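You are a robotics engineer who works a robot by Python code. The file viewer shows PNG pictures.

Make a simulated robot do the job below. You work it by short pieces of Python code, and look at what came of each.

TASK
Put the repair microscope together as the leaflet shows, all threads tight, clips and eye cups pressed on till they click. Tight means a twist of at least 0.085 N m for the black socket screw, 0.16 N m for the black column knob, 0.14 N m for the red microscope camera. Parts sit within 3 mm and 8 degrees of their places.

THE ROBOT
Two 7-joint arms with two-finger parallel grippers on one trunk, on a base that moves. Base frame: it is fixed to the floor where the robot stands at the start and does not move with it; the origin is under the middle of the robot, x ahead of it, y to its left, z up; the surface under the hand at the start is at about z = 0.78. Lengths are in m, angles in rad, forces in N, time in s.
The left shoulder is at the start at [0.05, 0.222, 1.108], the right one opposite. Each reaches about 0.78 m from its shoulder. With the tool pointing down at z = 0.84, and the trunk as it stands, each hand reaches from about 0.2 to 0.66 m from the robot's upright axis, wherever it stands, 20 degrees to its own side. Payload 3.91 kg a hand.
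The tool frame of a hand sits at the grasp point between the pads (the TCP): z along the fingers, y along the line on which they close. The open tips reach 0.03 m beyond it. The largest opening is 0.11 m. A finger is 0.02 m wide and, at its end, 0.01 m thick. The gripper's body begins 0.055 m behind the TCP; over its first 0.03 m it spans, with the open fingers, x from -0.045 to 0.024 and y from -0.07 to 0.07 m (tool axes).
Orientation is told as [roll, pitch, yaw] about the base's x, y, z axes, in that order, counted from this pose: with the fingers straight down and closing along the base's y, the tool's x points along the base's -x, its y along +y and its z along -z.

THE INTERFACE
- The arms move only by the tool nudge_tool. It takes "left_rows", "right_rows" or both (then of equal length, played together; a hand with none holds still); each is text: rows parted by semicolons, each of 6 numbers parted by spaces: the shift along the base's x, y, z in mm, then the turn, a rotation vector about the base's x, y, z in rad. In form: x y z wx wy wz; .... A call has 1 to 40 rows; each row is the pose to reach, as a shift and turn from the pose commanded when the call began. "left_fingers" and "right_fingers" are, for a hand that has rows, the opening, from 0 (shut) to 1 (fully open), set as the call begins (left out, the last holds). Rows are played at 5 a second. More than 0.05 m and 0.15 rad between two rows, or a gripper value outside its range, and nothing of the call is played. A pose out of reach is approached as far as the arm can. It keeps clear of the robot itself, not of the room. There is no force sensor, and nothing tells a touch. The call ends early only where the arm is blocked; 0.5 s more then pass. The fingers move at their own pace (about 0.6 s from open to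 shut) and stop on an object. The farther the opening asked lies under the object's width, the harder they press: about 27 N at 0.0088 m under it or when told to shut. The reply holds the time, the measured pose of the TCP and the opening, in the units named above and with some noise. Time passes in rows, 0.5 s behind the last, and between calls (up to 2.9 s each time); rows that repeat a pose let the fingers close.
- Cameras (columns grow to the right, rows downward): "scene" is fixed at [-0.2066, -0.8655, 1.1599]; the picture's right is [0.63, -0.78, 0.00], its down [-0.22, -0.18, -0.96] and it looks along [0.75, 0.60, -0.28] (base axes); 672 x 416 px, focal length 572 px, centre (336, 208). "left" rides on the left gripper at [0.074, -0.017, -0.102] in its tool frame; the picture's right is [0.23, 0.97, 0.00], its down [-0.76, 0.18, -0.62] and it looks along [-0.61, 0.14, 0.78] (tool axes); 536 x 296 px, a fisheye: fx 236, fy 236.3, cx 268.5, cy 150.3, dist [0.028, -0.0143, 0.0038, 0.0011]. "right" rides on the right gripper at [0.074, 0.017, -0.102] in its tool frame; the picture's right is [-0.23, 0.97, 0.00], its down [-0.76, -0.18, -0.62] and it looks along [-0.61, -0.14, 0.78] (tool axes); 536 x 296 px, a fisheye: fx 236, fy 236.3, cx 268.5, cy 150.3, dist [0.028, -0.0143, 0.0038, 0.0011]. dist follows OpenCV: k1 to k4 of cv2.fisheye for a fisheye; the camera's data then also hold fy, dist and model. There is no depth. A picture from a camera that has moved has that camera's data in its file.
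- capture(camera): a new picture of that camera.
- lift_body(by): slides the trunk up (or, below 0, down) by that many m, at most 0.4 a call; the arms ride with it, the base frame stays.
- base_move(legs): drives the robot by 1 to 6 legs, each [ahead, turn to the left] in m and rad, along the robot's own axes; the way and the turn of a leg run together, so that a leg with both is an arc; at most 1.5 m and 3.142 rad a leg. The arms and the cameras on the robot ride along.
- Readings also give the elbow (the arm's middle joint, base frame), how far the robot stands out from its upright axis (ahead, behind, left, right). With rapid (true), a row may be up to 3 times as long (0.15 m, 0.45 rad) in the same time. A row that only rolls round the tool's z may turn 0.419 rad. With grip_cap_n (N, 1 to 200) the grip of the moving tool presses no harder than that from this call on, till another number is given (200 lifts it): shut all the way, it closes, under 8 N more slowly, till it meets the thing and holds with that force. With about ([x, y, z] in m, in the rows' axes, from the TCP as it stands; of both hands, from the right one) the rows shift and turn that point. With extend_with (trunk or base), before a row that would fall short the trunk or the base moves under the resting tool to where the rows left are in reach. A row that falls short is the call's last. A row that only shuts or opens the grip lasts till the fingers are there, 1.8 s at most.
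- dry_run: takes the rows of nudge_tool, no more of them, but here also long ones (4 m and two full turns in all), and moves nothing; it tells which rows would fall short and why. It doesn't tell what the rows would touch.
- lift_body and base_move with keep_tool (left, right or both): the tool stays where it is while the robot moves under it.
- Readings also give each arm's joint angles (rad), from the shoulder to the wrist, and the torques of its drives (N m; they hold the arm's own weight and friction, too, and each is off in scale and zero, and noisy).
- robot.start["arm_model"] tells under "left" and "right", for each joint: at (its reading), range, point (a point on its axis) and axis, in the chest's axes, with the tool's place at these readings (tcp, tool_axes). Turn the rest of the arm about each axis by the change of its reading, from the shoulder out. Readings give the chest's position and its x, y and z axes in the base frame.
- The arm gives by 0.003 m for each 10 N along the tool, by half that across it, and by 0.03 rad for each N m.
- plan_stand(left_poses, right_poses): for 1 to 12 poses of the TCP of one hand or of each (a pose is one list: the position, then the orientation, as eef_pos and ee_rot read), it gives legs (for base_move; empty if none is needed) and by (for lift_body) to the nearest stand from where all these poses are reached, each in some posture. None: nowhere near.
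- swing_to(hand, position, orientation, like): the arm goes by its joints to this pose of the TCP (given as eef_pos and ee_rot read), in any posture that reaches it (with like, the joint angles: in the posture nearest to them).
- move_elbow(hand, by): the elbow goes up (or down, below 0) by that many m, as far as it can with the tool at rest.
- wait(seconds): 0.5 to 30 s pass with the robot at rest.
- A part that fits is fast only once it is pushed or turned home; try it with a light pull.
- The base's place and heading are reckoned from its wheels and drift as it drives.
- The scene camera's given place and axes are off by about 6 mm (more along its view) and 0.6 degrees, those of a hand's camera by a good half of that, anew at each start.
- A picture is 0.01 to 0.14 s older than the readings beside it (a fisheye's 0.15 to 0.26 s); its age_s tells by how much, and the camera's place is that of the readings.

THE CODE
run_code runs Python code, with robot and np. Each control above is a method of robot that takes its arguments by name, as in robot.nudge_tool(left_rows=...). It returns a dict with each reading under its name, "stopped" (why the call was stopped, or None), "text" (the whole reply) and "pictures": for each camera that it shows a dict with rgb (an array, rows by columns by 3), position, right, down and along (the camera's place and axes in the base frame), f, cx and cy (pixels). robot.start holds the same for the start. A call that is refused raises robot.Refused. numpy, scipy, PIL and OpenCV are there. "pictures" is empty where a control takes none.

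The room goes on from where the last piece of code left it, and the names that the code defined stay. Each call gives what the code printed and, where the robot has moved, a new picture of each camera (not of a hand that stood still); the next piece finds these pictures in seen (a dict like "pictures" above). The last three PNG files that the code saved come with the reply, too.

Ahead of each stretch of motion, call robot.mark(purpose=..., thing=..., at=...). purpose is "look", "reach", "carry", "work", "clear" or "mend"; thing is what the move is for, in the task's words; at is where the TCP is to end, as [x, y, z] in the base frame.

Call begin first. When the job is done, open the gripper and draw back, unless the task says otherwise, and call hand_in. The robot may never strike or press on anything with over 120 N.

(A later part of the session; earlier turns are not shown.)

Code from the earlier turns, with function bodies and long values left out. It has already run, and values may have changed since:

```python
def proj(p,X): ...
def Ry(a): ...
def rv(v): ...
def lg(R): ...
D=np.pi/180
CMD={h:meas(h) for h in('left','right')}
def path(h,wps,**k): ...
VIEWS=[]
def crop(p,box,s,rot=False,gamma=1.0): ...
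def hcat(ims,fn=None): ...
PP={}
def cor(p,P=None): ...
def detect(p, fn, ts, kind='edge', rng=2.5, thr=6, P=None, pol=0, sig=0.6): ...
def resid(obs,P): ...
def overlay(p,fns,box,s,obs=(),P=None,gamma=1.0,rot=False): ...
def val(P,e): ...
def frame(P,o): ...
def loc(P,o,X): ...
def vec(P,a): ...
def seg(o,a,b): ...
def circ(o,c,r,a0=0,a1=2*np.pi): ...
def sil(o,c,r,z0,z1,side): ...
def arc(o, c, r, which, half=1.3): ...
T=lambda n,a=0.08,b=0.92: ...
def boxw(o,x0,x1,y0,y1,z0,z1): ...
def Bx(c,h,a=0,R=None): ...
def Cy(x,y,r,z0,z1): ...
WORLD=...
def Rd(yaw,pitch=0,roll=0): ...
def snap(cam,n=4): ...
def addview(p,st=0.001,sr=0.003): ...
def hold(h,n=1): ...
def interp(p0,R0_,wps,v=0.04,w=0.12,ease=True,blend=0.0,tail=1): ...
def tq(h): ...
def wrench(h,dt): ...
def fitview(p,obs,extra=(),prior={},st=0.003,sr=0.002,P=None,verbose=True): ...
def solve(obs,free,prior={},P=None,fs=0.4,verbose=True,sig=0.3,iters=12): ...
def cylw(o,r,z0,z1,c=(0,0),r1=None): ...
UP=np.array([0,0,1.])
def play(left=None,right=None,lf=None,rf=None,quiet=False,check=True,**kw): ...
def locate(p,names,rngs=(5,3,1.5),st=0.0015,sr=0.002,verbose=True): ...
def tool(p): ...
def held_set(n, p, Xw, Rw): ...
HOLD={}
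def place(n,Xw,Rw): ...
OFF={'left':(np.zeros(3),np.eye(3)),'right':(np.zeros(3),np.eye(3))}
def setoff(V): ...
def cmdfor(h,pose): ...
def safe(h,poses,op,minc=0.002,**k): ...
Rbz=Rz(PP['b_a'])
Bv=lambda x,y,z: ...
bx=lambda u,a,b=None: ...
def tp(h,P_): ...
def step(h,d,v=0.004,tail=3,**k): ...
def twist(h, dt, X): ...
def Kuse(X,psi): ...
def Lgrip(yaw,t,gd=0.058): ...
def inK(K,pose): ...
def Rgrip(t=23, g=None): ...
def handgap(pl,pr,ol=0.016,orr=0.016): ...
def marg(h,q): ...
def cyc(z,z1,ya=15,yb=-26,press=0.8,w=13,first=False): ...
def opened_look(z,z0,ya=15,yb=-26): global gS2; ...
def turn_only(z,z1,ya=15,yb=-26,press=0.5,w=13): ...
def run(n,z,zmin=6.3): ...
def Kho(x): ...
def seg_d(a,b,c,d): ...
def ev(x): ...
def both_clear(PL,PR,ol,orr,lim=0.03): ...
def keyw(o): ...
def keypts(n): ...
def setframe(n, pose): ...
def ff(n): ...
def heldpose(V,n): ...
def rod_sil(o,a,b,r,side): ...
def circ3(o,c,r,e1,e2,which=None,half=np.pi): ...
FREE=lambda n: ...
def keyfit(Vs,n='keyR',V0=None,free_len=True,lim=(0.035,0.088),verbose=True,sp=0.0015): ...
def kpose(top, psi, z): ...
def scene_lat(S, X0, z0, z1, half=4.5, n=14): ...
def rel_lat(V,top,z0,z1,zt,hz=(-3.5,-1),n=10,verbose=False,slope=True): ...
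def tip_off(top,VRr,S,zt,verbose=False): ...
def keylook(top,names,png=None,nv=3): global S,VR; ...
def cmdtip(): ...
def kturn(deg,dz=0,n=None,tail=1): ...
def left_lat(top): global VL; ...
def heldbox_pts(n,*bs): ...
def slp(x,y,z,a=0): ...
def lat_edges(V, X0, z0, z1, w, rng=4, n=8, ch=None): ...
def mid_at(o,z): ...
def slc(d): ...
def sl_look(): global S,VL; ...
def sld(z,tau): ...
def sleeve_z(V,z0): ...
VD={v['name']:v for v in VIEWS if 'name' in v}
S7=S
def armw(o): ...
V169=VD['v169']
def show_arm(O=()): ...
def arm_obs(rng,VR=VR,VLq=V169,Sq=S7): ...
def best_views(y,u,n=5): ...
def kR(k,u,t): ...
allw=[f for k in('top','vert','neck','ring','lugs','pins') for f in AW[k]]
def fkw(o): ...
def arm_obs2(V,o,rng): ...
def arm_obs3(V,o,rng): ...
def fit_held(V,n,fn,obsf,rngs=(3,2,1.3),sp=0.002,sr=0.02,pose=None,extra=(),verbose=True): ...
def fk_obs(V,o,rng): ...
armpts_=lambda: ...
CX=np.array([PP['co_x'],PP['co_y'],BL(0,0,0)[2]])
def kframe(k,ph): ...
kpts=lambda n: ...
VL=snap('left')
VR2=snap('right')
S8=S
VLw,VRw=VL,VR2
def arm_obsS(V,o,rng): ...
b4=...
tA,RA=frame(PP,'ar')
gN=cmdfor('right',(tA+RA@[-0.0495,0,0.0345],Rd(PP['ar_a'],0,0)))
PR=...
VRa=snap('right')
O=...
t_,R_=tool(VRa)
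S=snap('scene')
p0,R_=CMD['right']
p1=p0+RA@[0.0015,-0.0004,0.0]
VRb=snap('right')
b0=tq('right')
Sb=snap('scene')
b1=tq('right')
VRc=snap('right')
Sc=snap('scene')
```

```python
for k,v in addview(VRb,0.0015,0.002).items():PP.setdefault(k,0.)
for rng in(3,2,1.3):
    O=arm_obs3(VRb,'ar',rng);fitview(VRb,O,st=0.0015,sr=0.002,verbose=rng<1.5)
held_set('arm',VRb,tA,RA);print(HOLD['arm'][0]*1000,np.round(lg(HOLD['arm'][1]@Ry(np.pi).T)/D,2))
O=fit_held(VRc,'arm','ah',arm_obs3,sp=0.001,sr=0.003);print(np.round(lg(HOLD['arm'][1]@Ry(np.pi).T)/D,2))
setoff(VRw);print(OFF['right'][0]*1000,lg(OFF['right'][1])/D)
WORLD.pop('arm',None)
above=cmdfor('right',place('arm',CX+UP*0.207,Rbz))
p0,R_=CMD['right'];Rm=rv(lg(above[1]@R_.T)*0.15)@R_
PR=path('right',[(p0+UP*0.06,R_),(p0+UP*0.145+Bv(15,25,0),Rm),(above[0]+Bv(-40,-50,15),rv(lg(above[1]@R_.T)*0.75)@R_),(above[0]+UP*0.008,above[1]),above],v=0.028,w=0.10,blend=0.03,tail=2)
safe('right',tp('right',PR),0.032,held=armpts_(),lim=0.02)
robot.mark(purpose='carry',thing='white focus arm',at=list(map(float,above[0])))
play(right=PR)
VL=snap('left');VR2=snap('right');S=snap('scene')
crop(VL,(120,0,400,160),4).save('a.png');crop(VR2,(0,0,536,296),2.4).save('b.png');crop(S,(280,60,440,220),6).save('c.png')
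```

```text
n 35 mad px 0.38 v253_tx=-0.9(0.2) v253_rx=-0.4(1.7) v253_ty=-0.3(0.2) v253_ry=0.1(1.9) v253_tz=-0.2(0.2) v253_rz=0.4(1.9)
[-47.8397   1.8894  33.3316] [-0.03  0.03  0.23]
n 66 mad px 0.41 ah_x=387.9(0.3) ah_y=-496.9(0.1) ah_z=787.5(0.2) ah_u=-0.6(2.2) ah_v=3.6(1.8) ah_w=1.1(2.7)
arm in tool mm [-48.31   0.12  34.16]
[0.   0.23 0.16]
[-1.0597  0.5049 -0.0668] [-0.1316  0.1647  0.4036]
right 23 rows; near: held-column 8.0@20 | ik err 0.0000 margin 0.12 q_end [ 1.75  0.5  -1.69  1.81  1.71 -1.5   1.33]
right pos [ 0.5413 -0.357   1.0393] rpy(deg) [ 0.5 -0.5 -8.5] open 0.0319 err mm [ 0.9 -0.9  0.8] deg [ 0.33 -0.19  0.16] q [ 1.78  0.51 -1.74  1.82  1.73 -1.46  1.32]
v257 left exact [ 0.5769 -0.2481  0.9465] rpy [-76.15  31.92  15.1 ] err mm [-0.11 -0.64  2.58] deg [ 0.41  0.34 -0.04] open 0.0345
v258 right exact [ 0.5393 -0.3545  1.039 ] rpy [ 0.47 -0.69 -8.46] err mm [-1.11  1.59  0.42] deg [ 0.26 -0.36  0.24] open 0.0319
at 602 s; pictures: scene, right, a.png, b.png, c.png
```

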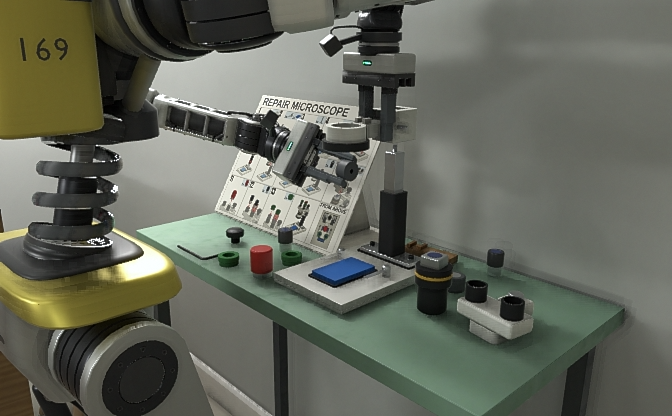

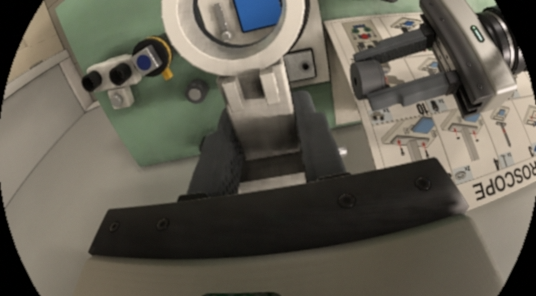

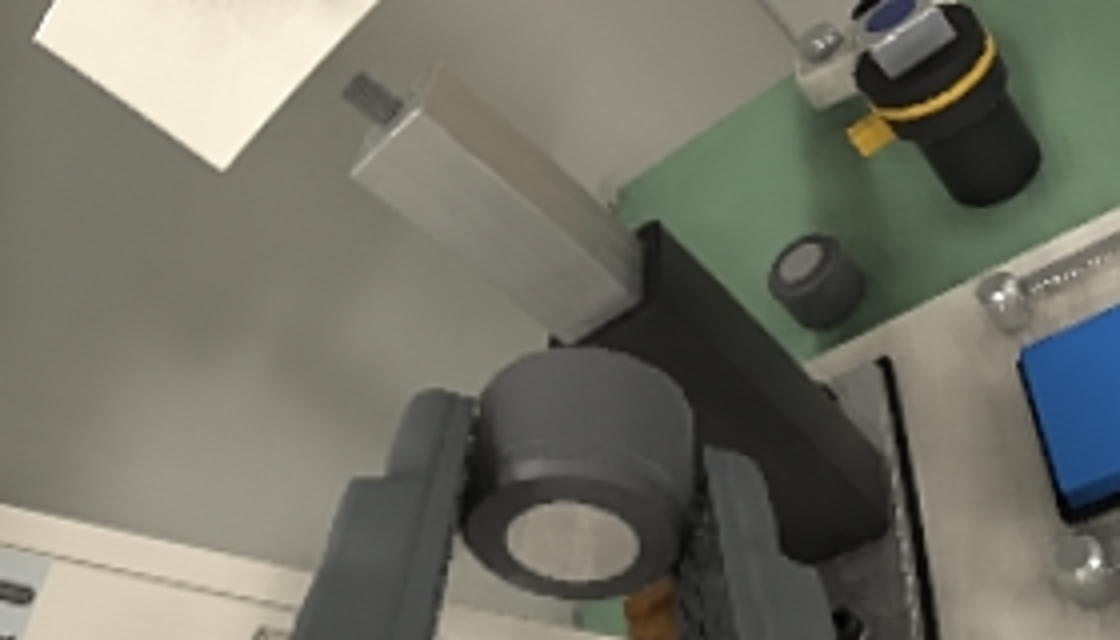

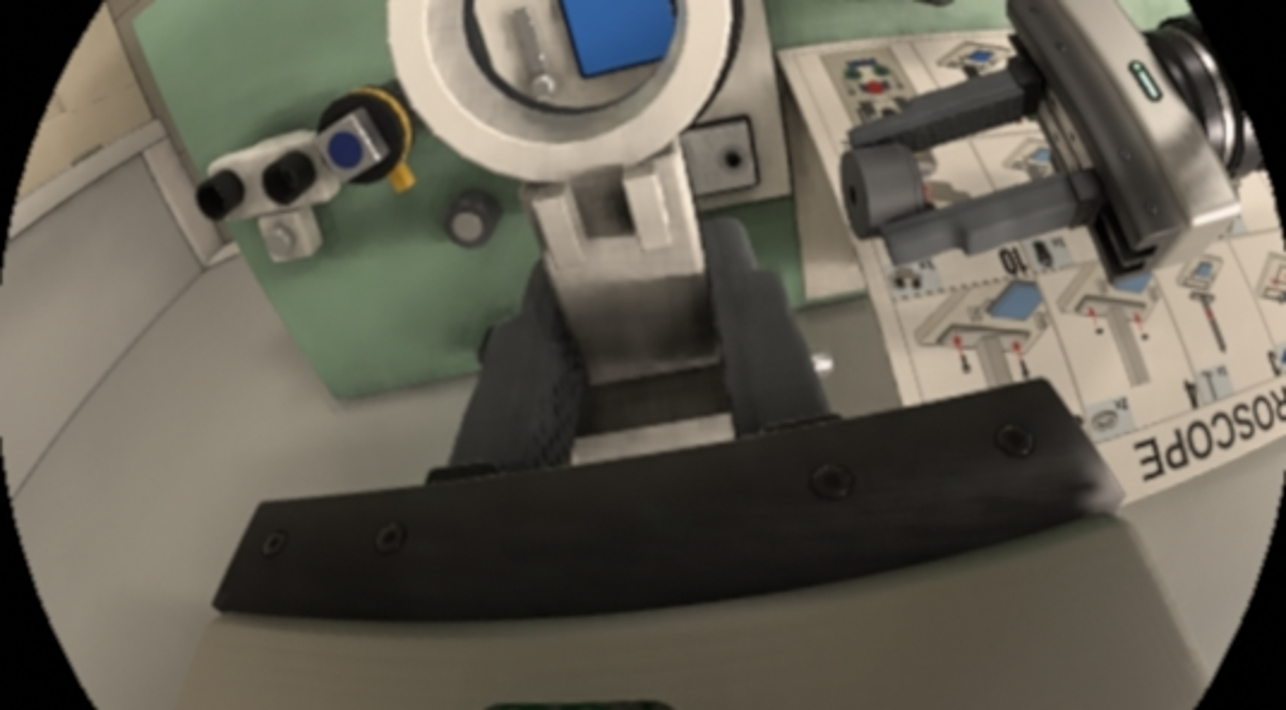

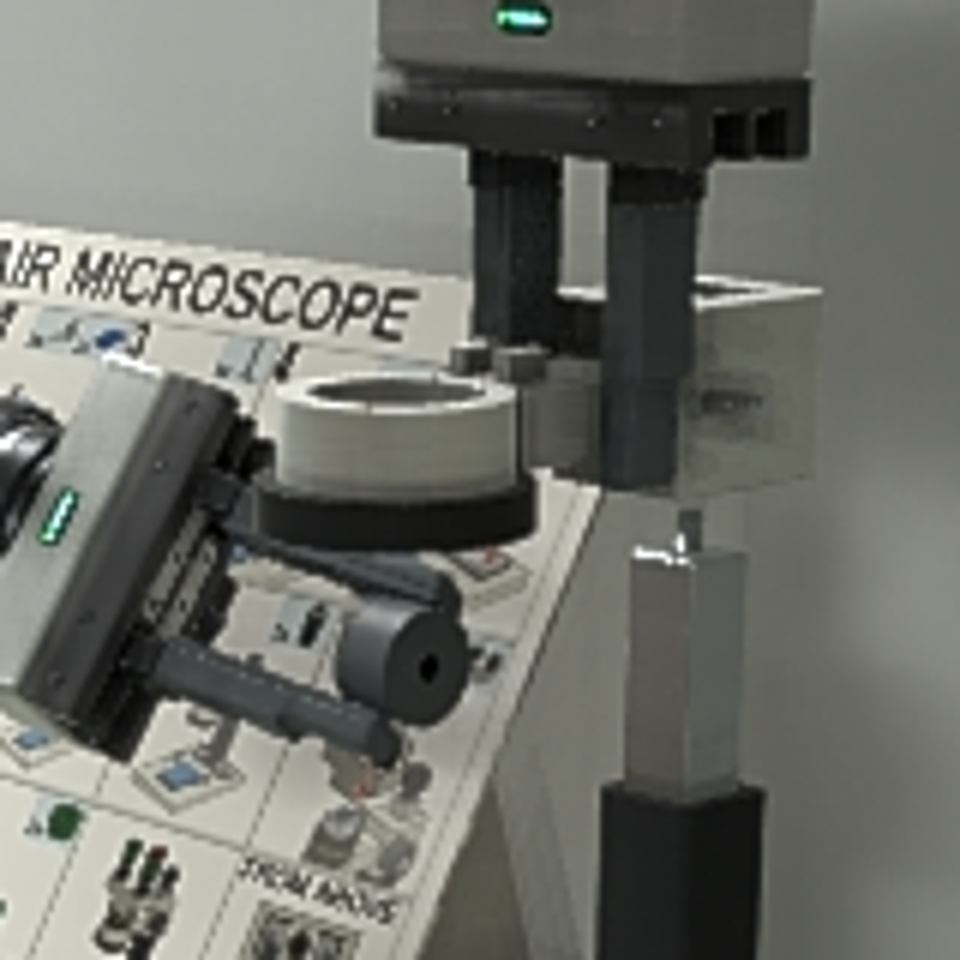

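```python
WORLD['armH']=[Bx(heldpose(VR2,'arm')[0]+Bv(-60,0,25),(0.09,0.036,0.025),PP['b_a'])]
locate(VL,['base','mat','cup2','red','fk2']);locate(S,['mat','cup1','cup2','eye1','eye2','red','zoom'],st=0.0005,sr=0.001);locate(VR2,['base','mat','fk2','zoom']);WORLD.pop('armH')
O=fit_held(VR2,'arm','ah',arm_obs3,sp=0.001,sr=0.003);t_,R_=ff('ah')(PP);print((t_-CX)@Rbz*1000,lg(Rbz.T@R_)/D)
colw=boxw('co','-co_w','co_w','-co_w','co_w',0.1185,'co_h')+cylw('co','co_sr','co_h','co_sh')+boxw('sl','-sl_w','sl_w','-sl_w','sl_w',0,'sl_h')
AH=armw(ff('ah'));aw=[f for k in('top','vert','bot','pins','ring','light') for f in AH[k]]
overlay(VL,colw+aw,(120,0,340,120),6).save('a.png');overlay(S,colw+aw,(320,95,430,205),9,gamma=0.8).save('b.png')
```

```text
n 136 mad px 0.20 v257_tx=-0.3(0.3) v257_rx=1.9(1.0) v257_ty=-0.9(0.2) v257_ry=2.9(1.2) v257_tz=-3.2(0.3) v257_rz=0.8(0.6)
n 126 mad px 0.28 v259_tx=-0.2(0.4) v259_rx=1.0(0.4) v259_ty=-0.2(0.4) v259_ry=0.6(0.5) v259_tz=-0.1(0.4) v259_rz=-0.5(0.4)
n 21 mad px 0.24 v258_tx=1.1(0.6) v258_rx=-0.3(1.8) v258_ty=-1.8(0.7) v258_ry=1.3(1.7) v258_tz=0.4(0.6) v258_rz=1.7(1.8)
n 66 mad px 0.25 ah_x=588.5(0.1) ah_y=-362.9(0.3) ah_z=1005.9(0.1) ah_u=-2.0(2.3) ah_v=-1.5(1.8) ah_w=-0.1(2.7)
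arm in tool mm [-48.27   0.14  33.99]
[  1.2334  -0.2705 208.3518] [ 0.329  -0.4744 -0.071 ]
at 602 s; pictures: a.png, b.png
```

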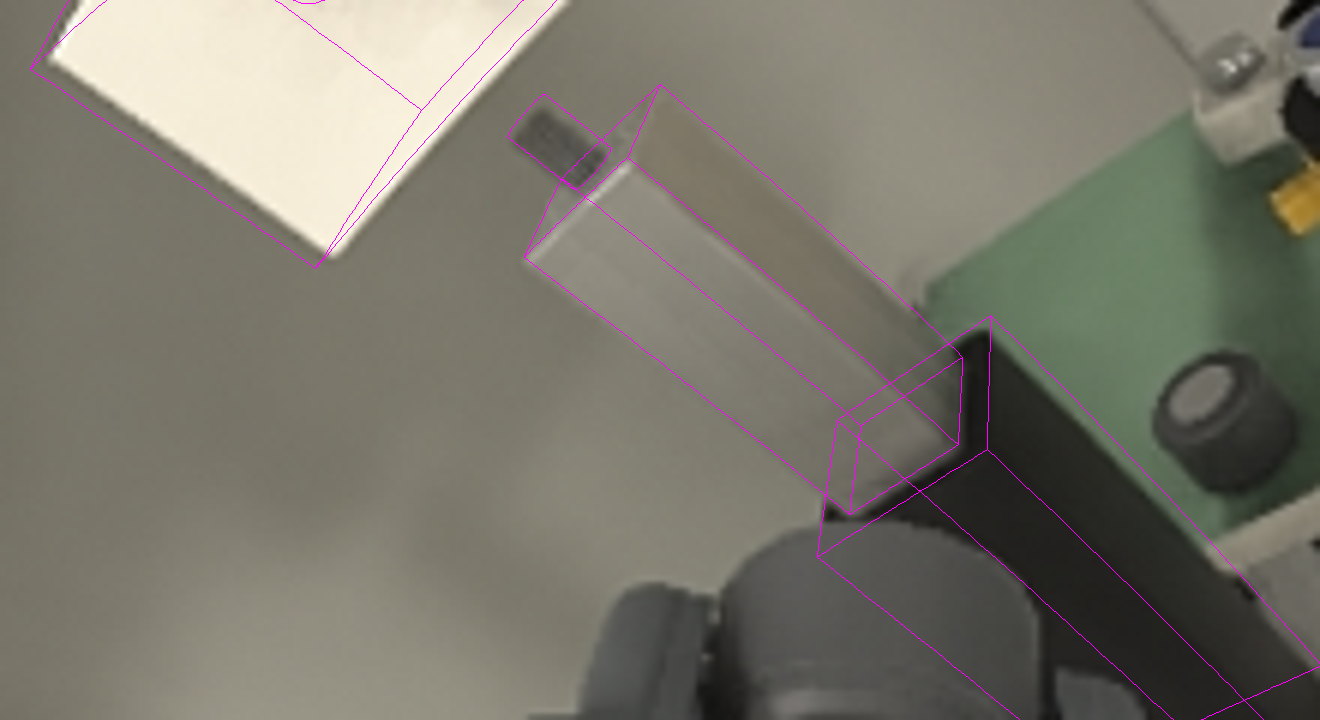

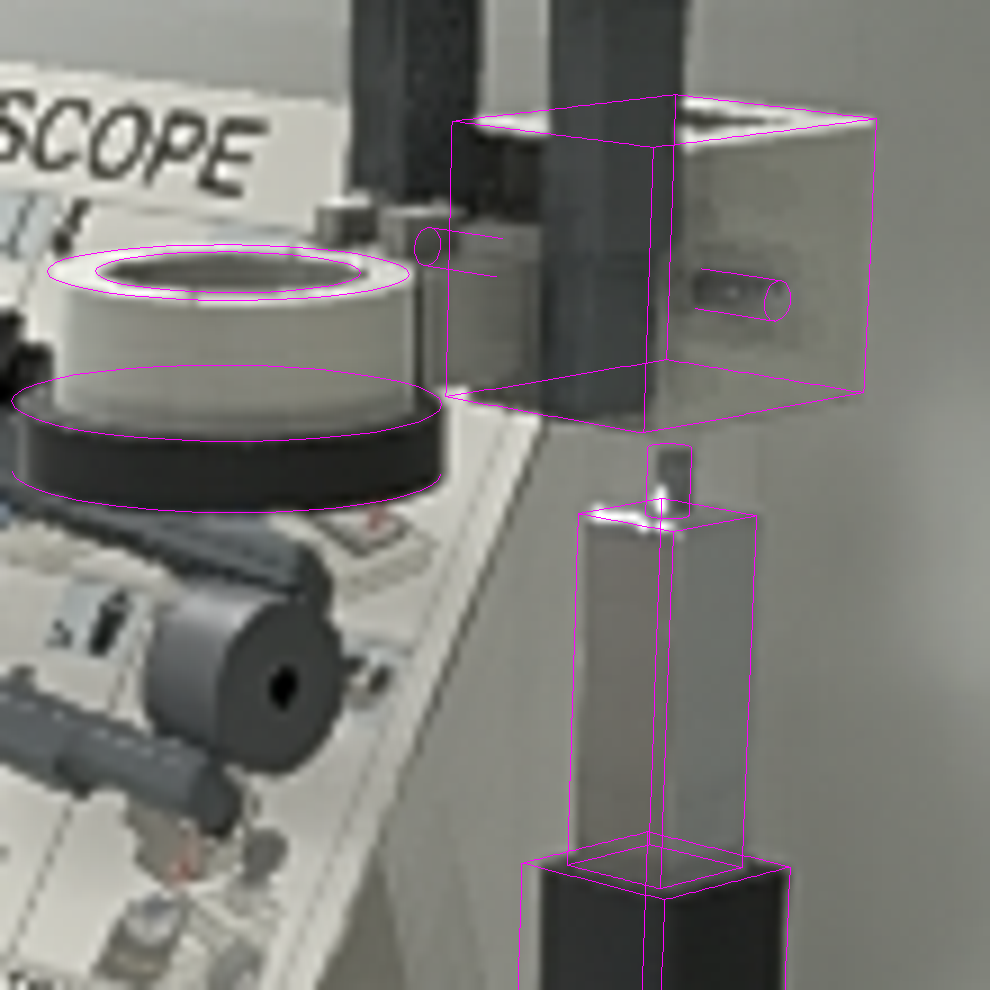

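```python
PP.update(a0_x=0.3846,a0_y=-0.4978,a0_z=0.780,a0_a=1.4285,a_rc=0.004,a_wn=0.016,co_sr=0.003)
def csil(o,sx,sy,side,z0=0.003,z1=0.047):
    c=('a_xb-a_rc' if sx>0 else '-a_xa+a_rc','a_w-a_rc' if sy>0 else '-a_w+a_rc',0);return sil(o,c,'a_rc',z0,z1,side)
print(val(PP,'a_xb-a_rc'),val(PP,'-a_xa+a_rc'))
def outl(V,o):
    # the two outline corners of the block in view V
    q=cor(V);out=[]
    for side in(1,-1):
        c=[(sx,sy) for sx in(1,-1) for sy in(1,-1)];t,R=frame(PP,o) if isinstance(o,str) else o(PP);d=t-q['position'];n=np.cross(R[:,2],d)
        v=[];
        for sx,sy in c:
            X=csil(o,sx,sy,side)(PP,np.array([0.5]),q)[0]-q['position'];v.append(-side*(X@n)/(X@(d-R[:,2]*(d@R[:,2]))))
        out.append(csil(o,*c[int(np.argmax(v))],side))
    return out
ims=[]
for V,o in((V169,'a0'),(S7,'a0'),(S8,'ar')):
    u=proj(cor(V),loc(PP,o,[-0.006,0,0.025]));w=45 if V is V169 else 38;W_=armw(o)
    ims.append(overlay(V,outl(V,o)+W_['top']+W_['hole'],bx(u,w),450/(2*w)))
hcat(ims,'a.png')
```

```text
0.02025146839365332 -0.0322433626033547
at 602 s; pictures: a.png
```

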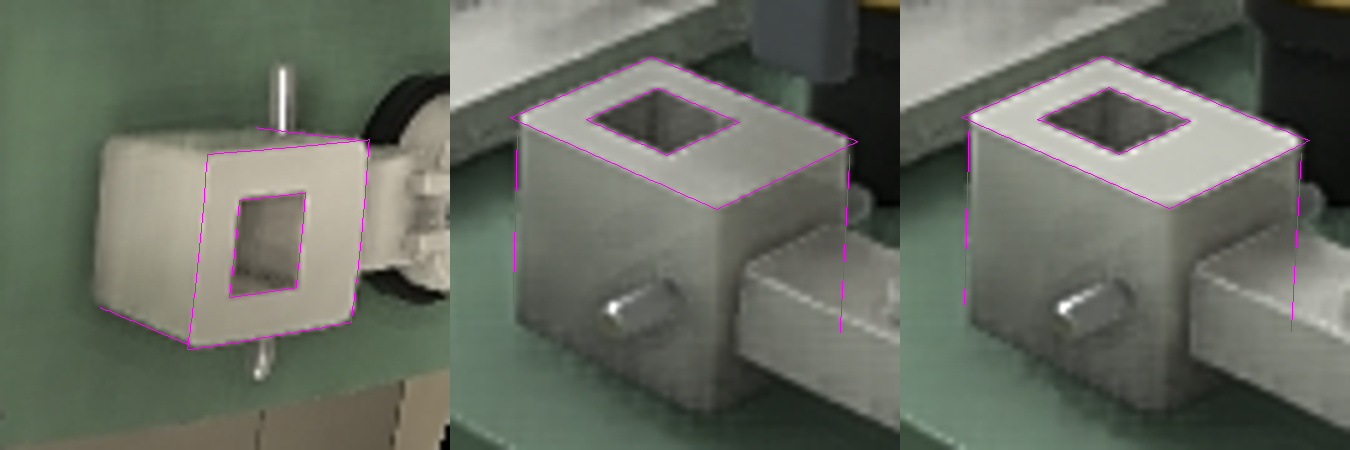

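```python
O=[]
for rng in(2,1.2):
    O=[detect(V,f,T(10,*ab),'edge',rng,3) for V,o,k,ab in((V169,'a0',1,(0.1,0.9)),(S7,'a0',0,(0.1,0.9)),(S8,'ar',0,(0.1,0.9)),(S7,'a0',1,(0.1,0.9)),(S8,'ar',1,(0.1,0.9))) for f in [outl(V,o)[k]]]
    print([len(o['ts']) for o in O],[np.round(np.median(r),2) if len(r) else None for r in resid(O,PP)])
solve(O,['a_rc'])
PP.update(ct_x=PP['co_x'],ct_y=PP['co_y'],ct_z=PP['co_z'],ct_a=PP['b_a'],ct_w=0.0118,ct_rc=0.0005)
def col_outl(V,z0=0.125,z1=0.183):
    q=cor(V);t,R=frame(PP,'ct');d=t-q['position'];n=np.cross(UP,d);c=[(sx,sy) for sx in'+-' for sy in'+-'];v=[loc(PP,'ct',vec(PP,(sx+'ct_w',sy+'ct_w',0)))@n for sx,sy in c]
    return [seg('ct',(c[i][0]+'ct_w',c[i][1]+'ct_w',z0),(c[i][0]+'ct_w',c[i][1]+'ct_w',z1)) for i in(np.argmax(v),np.argmin(v))]
def stud_outl(): return [sil('ct',(0,0,0),'co_sr',0.189,0.196,s) for s in(1,-1)]
for rng in(2.5,1.5):
    OC=[detect(V,f,T(12,0.4,0.95),'edge',rng,2) for V in(VL,S) for f in col_outl(V)]+[detect(V,f,T(4),'edge',rng,2) for V in(VL,S) for f in stud_outl()]
    solve(OC,['ct_x','ct_y','ct_w','co_sr'],verbose=rng<2)
print([len(o['ts']) for o in OC],[np.round(np.median(r),2) if len(r) else None for r in resid(OC,PP)]);CT=np.array([PP['ct_x'],PP['ct_y'],CX[2]]);print((CT-CX)@Rbz*1000)
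def armfit(VL,S,VR2,rngs=(3,2,1.3),usebot=True):
    setframe('ah',heldpose(VR2,'arm'));o=ff('ah');AH=armw(o);pr={k:(PP[k],0.002 if k[-1] in'xyz' else 0.004) for k in FREE('ah')}
    for rng in rngs:
        O=[];e=lambda V,f,n,a=0.1,b=0.9,thr=2.5:O.append(detect(V,f,T(n,a,b),'edge',rng,thr))
        e(VL,csil(o,1,1,1),14);e(VL,csil(o,1,1,-1),14);O=[max(O,key=lambda a:len(a['ts']))] if 0 else O
        O=[];
        for f in outl(VL,o):e(VL,f,14)
        if usebot:e(VL,AH['bot'][2],12,0.1,0.45)
        e(VL,AH['top'][2],10,0.1,0.5)
        for f in outl(S,o):
            X=f(PP,np.array([0.5]),cor(S))[0]
            if (X-o(PP)[0])@Rbz[:,0]>0:e(S,f,12,thr=1.5)
        for s_ in(1,-1):e(S,sil(o,('-a_L',0,0),'a_rl',0.002,0.01,s_),5)
        e(S,sil(o,('-a_L',0,0),'a_ro',0.018,0.031,1),6);e(S,sil(o,('-a_L',0,0),'a_ro',0.018,0.031,-1),6)
        e(S,arc(o,('-a_L',0,'a_zr'),'a_ri','near',1.2),12);e(S,arc(o,('-a_L',0,'a_zr'),'a_ri','far',1.2),12);e(S,arc(o,('-a_L',0,'a_zr'),'a_ro','near',1.2),12);e(S,arc(o,('-a_L',0,0),'a_rl','near',1.2),12)
        solve(O,FREE('ah'),pr,verbose=False)
    print([len(o['ts']) for o in O],[round(float(np.median(r)),2) if len(r) else None for r in resid(O,PP)])
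    t_,R_=o(PP);print('hole - column mm',np.round((t_-CT)@Rbz*1000,2),'deg',np.round(lg(Rbz.T@R_)/D,2))
    aw=[f for k in('top','bot','ring','light') for f in AH[k]]
    hcat([overlay(VL,col_outl(VL)+stud_outl()+outl(VL,o)+AH['bot']+AH['top'],(120,0,300,120),4.5,O),overlay(S,col_outl(S)+stud_outl()+outl(S,o)+aw,(320,95,430,205),6,O)],'a.png');return t_,R_
tH,RH=armfit(VL,S,VR2)
```

```text
[7, 8, 9, 10, 10] [np.float64(0.08), np.float64(0.16), np.float64(-0.2), np.float64(0.52), np.float64(0.46)]
[9, 8, 9, 9, 10] [np.float64(0.0), np.float64(0.04), np.float64(-0.2), np.float64(0.48), np.float64(0.46)]
n 45 mad px 0.31 a_rc=4.9(0.2)
n 61 mad px 0.18 ct_x=588.4(0.1) ct_y=-363.2(0.1) ct_w=11.4(0.0) co_sr=3.4(0.1)
[9, 12, 12, 12, 4, 4, 4, 4] [np.float64(0.1), np.float64(0.17), np.float64(0.04), np.float64(-0.02), np.float64(-0.21), np.float64(-0.32), np.float64(-0.09), np.float64(0.55)]
[ 1.1858 -0.6096  0.    ]
[0, 14, 12, 2, 12, 5, 1, 6, 3, 12, 11, 11, 12] [None, 0.01, 0.01, 0.2, 0.05, 0.02, -0.85, -0.01, 0.01, -0.19, 0.02, -0.98, 0.15]
hole - column mm [  0.03  -0.94 207.31] deg [ 0.19 -0.05 -0.15]
at 602 s; pictures: a.png
```

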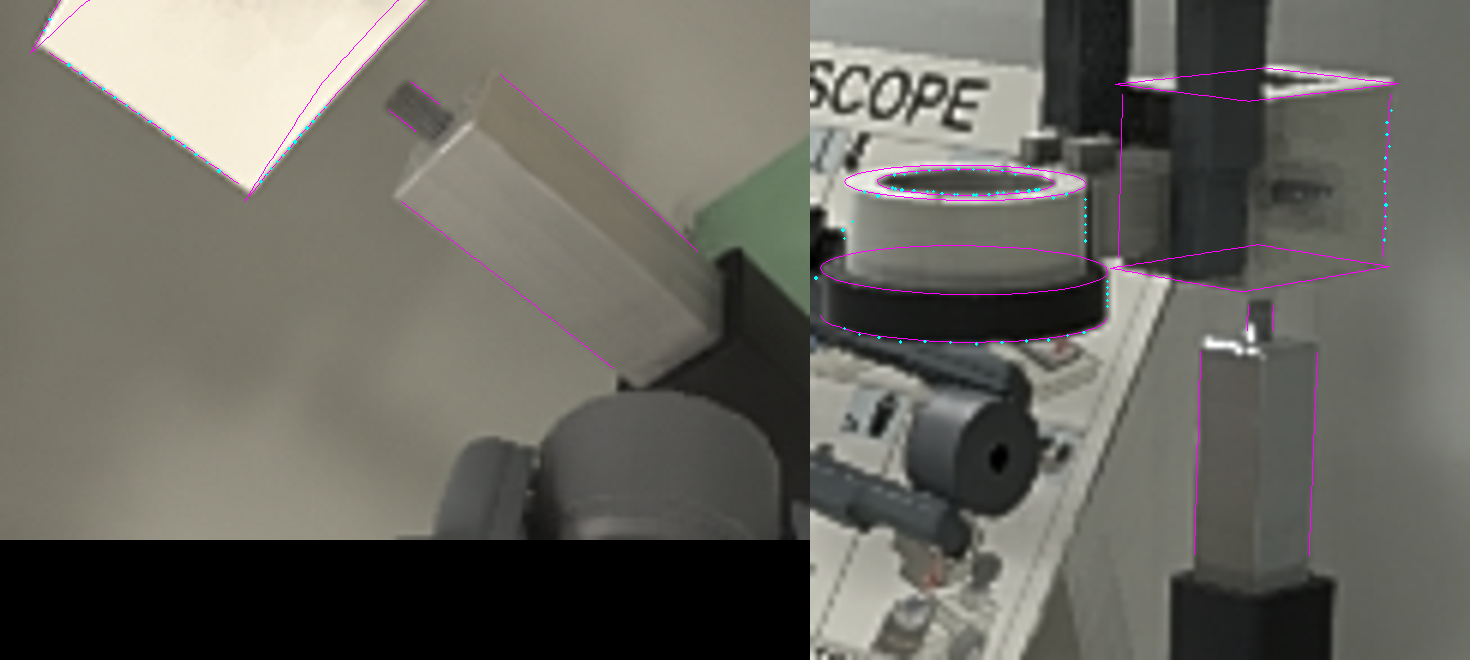

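```python
def correct(h,X,Rm,Xt,Rt,gain=1.0,rg=1.0):
    # commanded pose that takes a held frame from (X,Rm) to (Xt,Rt)
    p0,R_=CMD[h];dR=rv(lg(Rt@Rm.T)*rg);return (Xt+dR@(p0-X),dR@R_)
tg=correct('right',tH,RH,CT+UP*0.1885,Rbz,rg=0.6)
play(right=path('right',[tg],v=0.008,tail=2))
VL=snap('left');VR2=snap('right');S=snap('scene')
def likeview(V,V0):
    for a in('tx','ty','tz','rx','ry','rz'):PP[V['name']+'_'+a]=PP[V0['name']+'_'+a]
VL0,S0,VR0=VD['v257'] if 'v257' in VD else [v for v in VIEWS if v['name']=='v257'][0],[v for v in VIEWS if v['name']=='v259'][0],[v for v in VIEWS if v['name']=='v258'][0]
likeview(VL,VL0);likeview(S,S0);likeview(VR2,VR0)
OC=[detect(V,f,T(12,0.3,0.85),'edge',1.5,2) for V in(VL,S) for f in col_outl(V)];print([np.round(np.median(r),2) for r in resid(OC,PP)])
tH,RH=armfit(VL,S,VR2)
```

```text
right pos [ 0.5411 -0.3545  1.0205] rpy(deg) [ 0.1 -0.2 -8.5] open 0.0319 err mm [0.6 0.6 0.8] deg [0.08 0.1  0.13] q [ 1.75  0.5  -1.76  1.81  1.7  -1.43  1.33]
v260 left exact [ 0.5769 -0.2481  0.9465] rpy [-76.15  31.93  15.1 ] err mm [-0.13 -0.65  2.58] deg [ 0.41  0.35 -0.04] open 0.0345
v261 right exact [ 0.5398 -0.3551  1.0187] rpy [ 0.07 -0.15 -8.48] err mm [-0.71  0.08 -1.08] deg [0.06 0.19 0.13] open 0.0319
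[np.float64(-0.23), np.float64(0.13), np.float64(0.06), np.float64(-0.0)]
[0, 14, 12, 8, 12, 5, 5, 6, 6, 12, 11, 9, 12] [None, -0.0, 0.02, 0.09, 0.07, -0.03, 0.59, -0.07, -0.11, -0.19, 0.09, 0.11, 0.19]
hole - column mm [ -0.48  -0.34 186.67] deg [-0.21  0.28 -0.31]
at 603 s; pictures: scene, right, a.png
```

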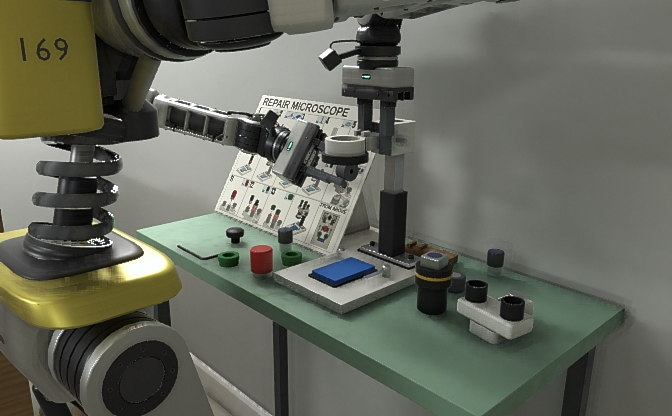

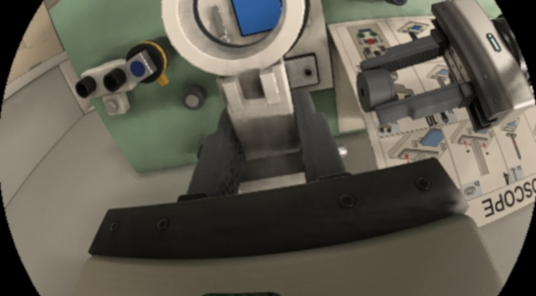

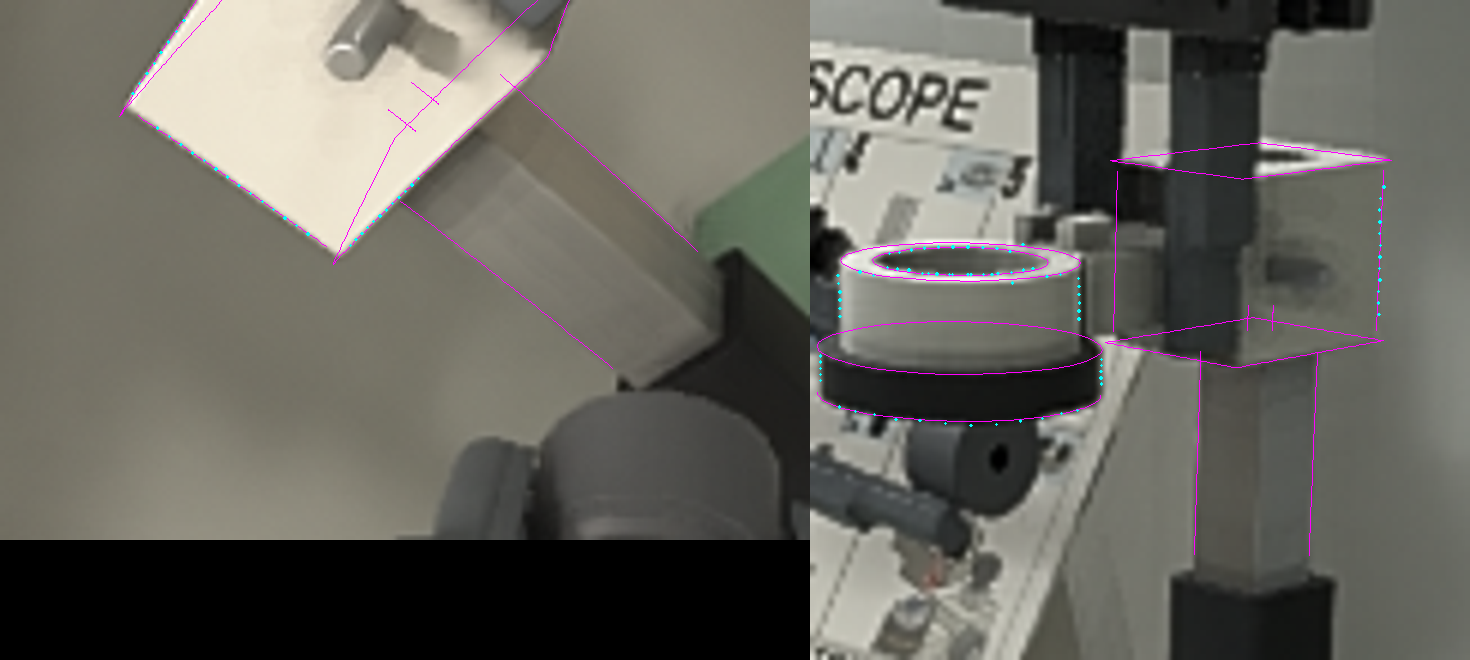

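```python
b0=tq('right');p0,R_=CMD['right'];p1=p0+Bv(0.45,0.3,0)
play(right=[(p1,R_)]+interp(p1,R_,[(p1-UP*0.007,R_)],v=0.0025,tail=2))
VL=snap('left');VR2=snap('right');S=snap('scene');likeview(VL,VL0);likeview(S,S0);likeview(VR2,VR0)
print(wrench('right',tq('right')-b0))
O=fit_held(VR2,'arm','ah',arm_obs3,sp=0.001,sr=0.02);print(np.round(lg(HOLD['arm'][1]@Ry(np.pi).T)/D,2))
tH,RH=armfit(VL,S,VR2)
```

```text
right pos [ 0.5409 -0.3553  1.0127] rpy(deg) [ 0.1 -0.2 -8.5] open 0.0319 err mm [-0.1 -0.4 -0. ] deg [0.09 0.16 0.13] q [ 1.75  0.49 -1.78  1.81  1.7  -1.41  1.33]
v263 left exact [ 0.5768 -0.2482  0.9465] rpy [-76.15  31.92  15.09] err mm [-0.22 -0.66  2.59] deg [ 0.41  0.35 -0.04] open 0.0345
v264 right exact [ 0.5406 -0.3536  1.0124] rpy [ 0.09 -0.15 -8.36] err mm [-0.43  1.33 -0.39] deg [0.08 0.19 0.25] open 0.0319
[-0.2  0.5 -0.9]
n 66 mad px 0.31 ah_x=589.4(0.1) ah_y=-362.4(0.7) ah_z=978.9(0.2) ah_u=-3.8(3.5) ah_v=-0.4(2.2) ah_w=-2.2(5.7)
arm in tool mm [-48.26  -0.19  33.93]
[0.34 0.12 0.29]
[0, 14, 12, 10, 12, 5, 5, 6, 6, 11, 11, 9, 12] [None, -0.05, -0.03, 0.04, 0.05, -0.23, 0.41, 0.03, -0.13, -0.35, -0.06, 0.11, 0.21]
hole - column mm [ -0.22   0.17 179.72] deg [-0.24  0.29 -0.27]
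at 605 s; pictures: scene, right, a.png
```

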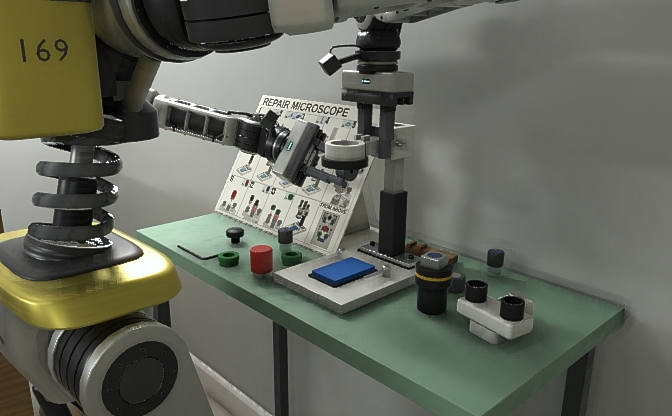

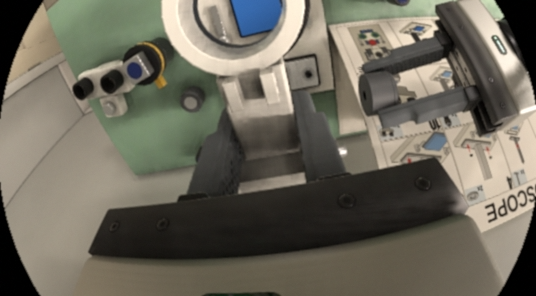

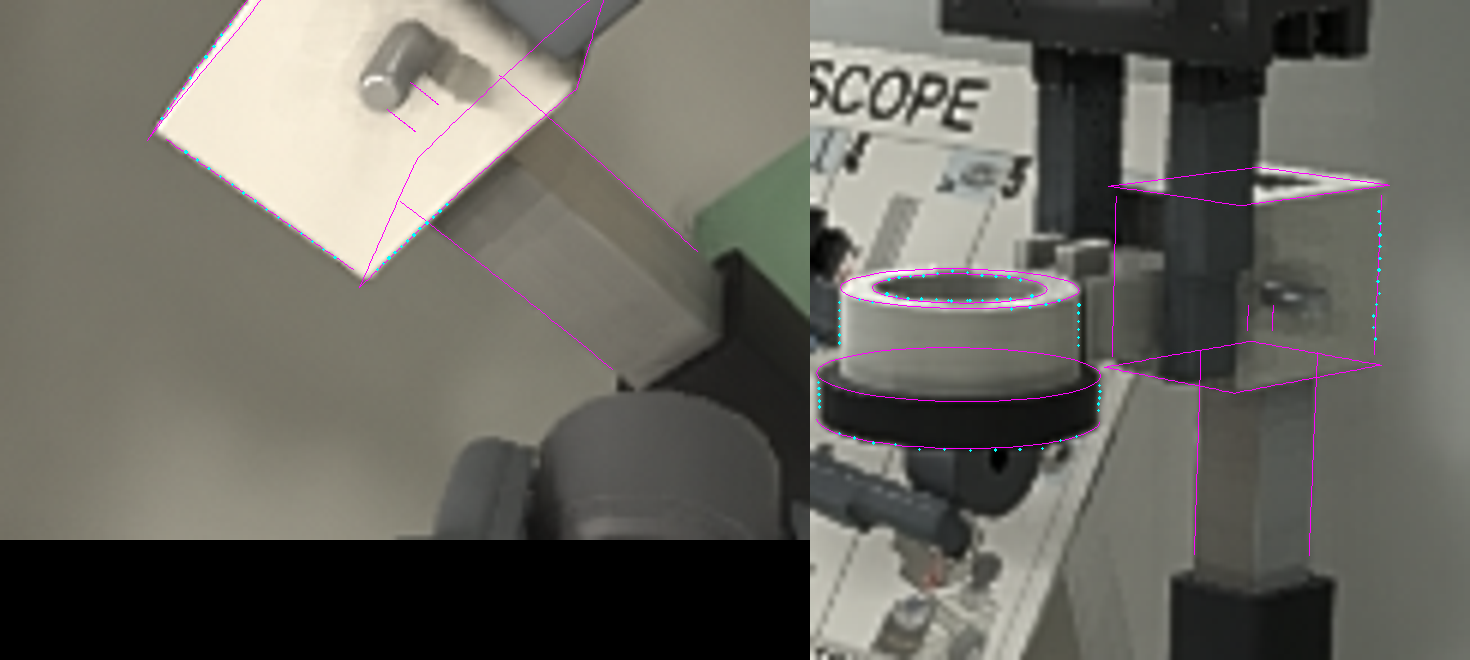

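```python
PINV=[(VL,(tH.copy(),RH.copy()))]
p0,R_=CMD['right'];Rn=rv(Rbz@np.array([0.15,-0.2,0.2])*D)@R_
tg=correct('right',tH,RH,CT+Bv(-0.4,0.2,0)+UP*0.120,rv(Rbz@np.array([0.15,-0.2,0.2])*D)@RH)
robot.mark(purpose='carry',thing='white focus arm',at=list(map(float,tg[0])))
play(right=path('right',[tg],v=0.009,tail=2))
VL=snap('left');VR2=snap('right');S=snap('scene');likeview(VL,VL0);likeview(S,S0);likeview(VR2,VR0)
print(wrench('right',tq('right')-b0))
O=fit_held(VR2,'arm','ah',arm_obs3,sp=0.001,sr=0.02);print(np.round(lg(HOLD['arm'][1]@Ry(np.pi).T)/D,2))
t_,R_=heldpose(VR2,'arm');print((t_-CT)@Rbz*1000)
AH=armw(ff('ah'));aw=[f for k in('top','vert','bot','pins','ring','light') for f in AH[k]]
hcat([crop(VL,(180,0,380,140),4),overlay(VL,colw+aw,(180,0,380,140),4)],'a.png');overlay(S,colw+aw,(310,120,430,230),8,gamma=0.8).save('b.png')
```

```text
right pos [ 0.5413 -0.3541  0.953 ] rpy(deg) [ 0.4 -0.5 -8.3] open 0.0319 err mm [0.6 1.  0.1] deg [ 0.21 -0.    0.16] q [ 1.64  0.48 -1.84  1.8   1.57 -1.31  1.35]
v266 left exact [ 0.5768 -0.2481  0.9464] rpy [-76.15  31.93  15.1 ] err mm [-0.23 -0.56  2.49] deg [ 0.4   0.35 -0.04] open 0.0345
v267 right exact [ 0.5396 -0.3548  0.9524] rpy [ 0.35 -0.55 -8.26] err mm [-1.07  0.28 -0.46] deg [ 0.15 -0.03  0.15] open 0.0319
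[ 1.   1.3 -0.7]
n 65 mad px 0.29 ah_x=588.6(0.1) ah_y=-364.2(0.7) ah_z=918.8(0.2) ah_u=-0.1(3.5) ah_v=2.4(2.2) ah_w=-6.2(5.8)
arm in tool mm [-48.27  -0.94  34.4 ]
[0.34 0.26 0.65]
[  0.3322  -0.9319 121.2659]
at 607 s; pictures: scene, right, a.png, b.png
```

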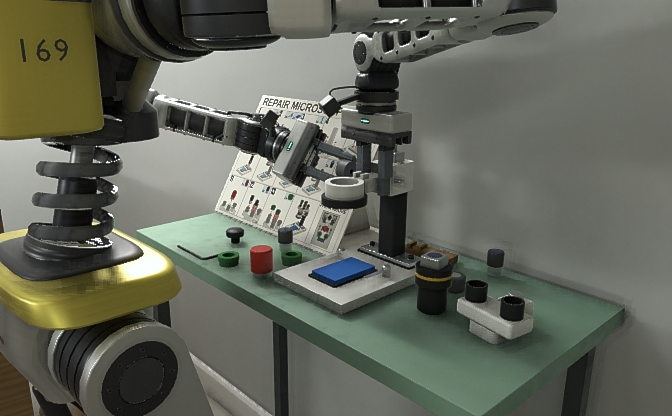

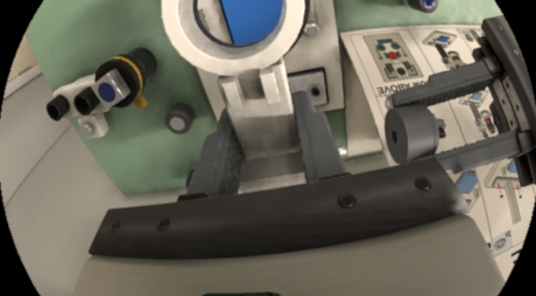

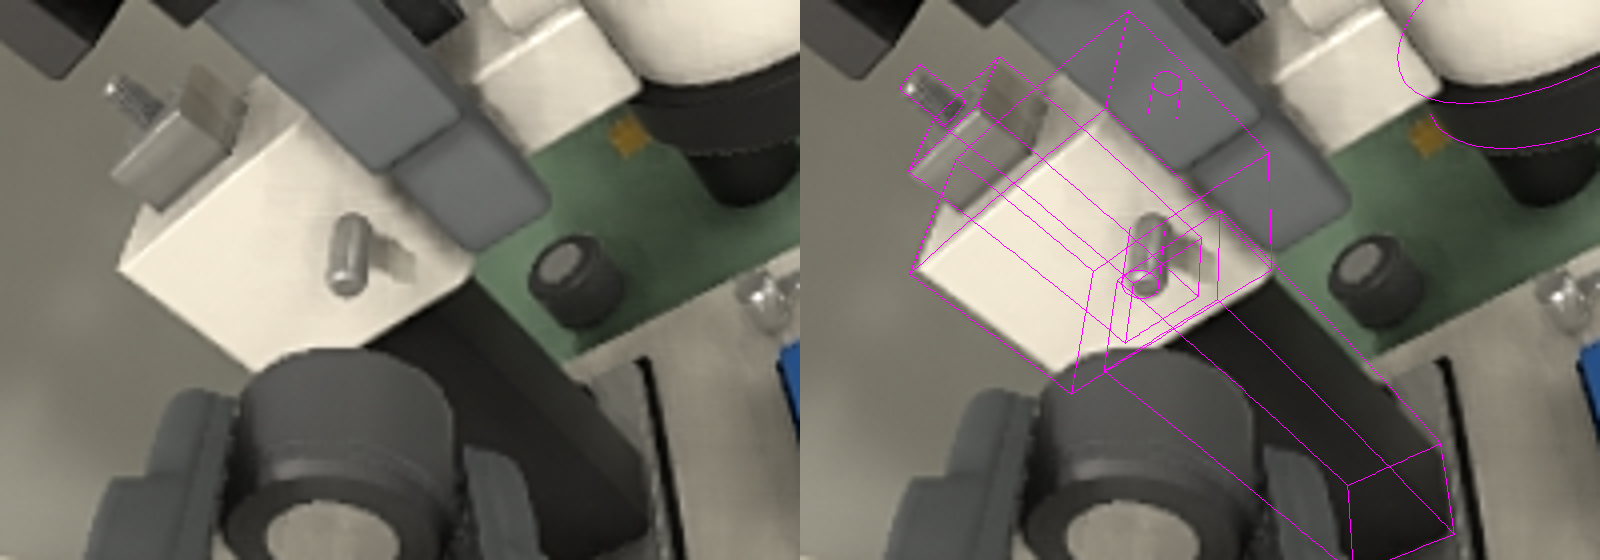

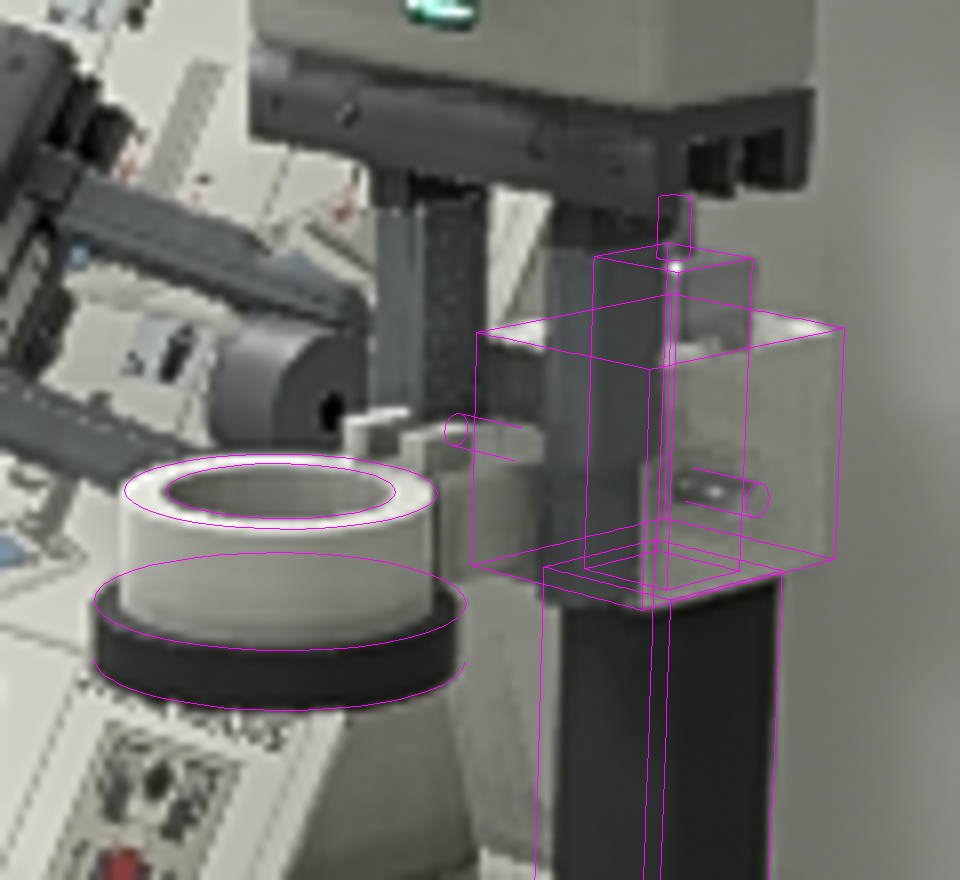

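```python
robot.mark(purpose='work',thing='white focus arm',at=list(map(float,CMD['right'][0]-UP*0.0045)))
step('right',(0,0,-4.8),v=0.002,tail=2)
VL=snap('left');VR2=snap('right');S=snap('scene');likeview(VL,VL0);likeview(S,S0);likeview(VR2,VR0)
print(wrench('right',tq('right')-b0))
O=fit_held(VR2,'arm','ah',arm_obs3,sp=0.001,sr=0.02);print(np.round(lg(HOLD['arm'][1]@Ry(np.pi).T)/D,2))
t_,R_=heldpose(VR2,'arm');print((t_-CT)@Rbz*1000)
AH=armw(ff('ah'));aw=[f for k in('top','vert','bot','pins','ring','light') for f in AH[k]]
hcat([crop(VL,(180,0,380,140),4),overlay(VL,aw,(180,0,380,140),4)],'a.png');hcat([crop(S,(310,140,430,230),6,gamma=0.7),overlay(S,aw,(310,140,430,230),6,gamma=0.8)],'b.png')
```

```text
right pos [ 0.5396 -0.3569  0.9511] rpy(deg) [ 0.4 -0.5 -8.4] open 0.0319 err mm [-1.1 -1.8  3. ] deg [ 0.21 -0.    0.05] q [ 1.63  0.48 -1.85  1.8   1.56 -1.31  1.35]
v269 left exact [ 0.5765 -0.2481  0.9465] rpy [-76.16  31.91  15.09] err mm [-0.5  -0.55  2.6 ] deg [ 0.4   0.34 -0.04] open 0.0345
v270 right exact [ 0.5391 -0.3539  0.9503] rpy [ 0.35 -0.54 -8.36] err mm [-1.63  1.17  2.23] deg [ 0.15 -0.02  0.05] open 0.0319
[ 0.3 -0.4  4.3]
n 65 mad px 0.31 ah_x=588.0(0.1) ah_y=-363.7(0.7) ah_z=916.6(0.2) ah_u=-1.5(3.5) ah_v=0.2(2.2) ah_w=-2.8(5.9)
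arm in tool mm [-48.29  -1.3   34.48]
[0.43 0.27 0.81]
[ -0.3379  -0.5815 119.0649]
at 609 s; pictures: scene, a.png, b.png
```

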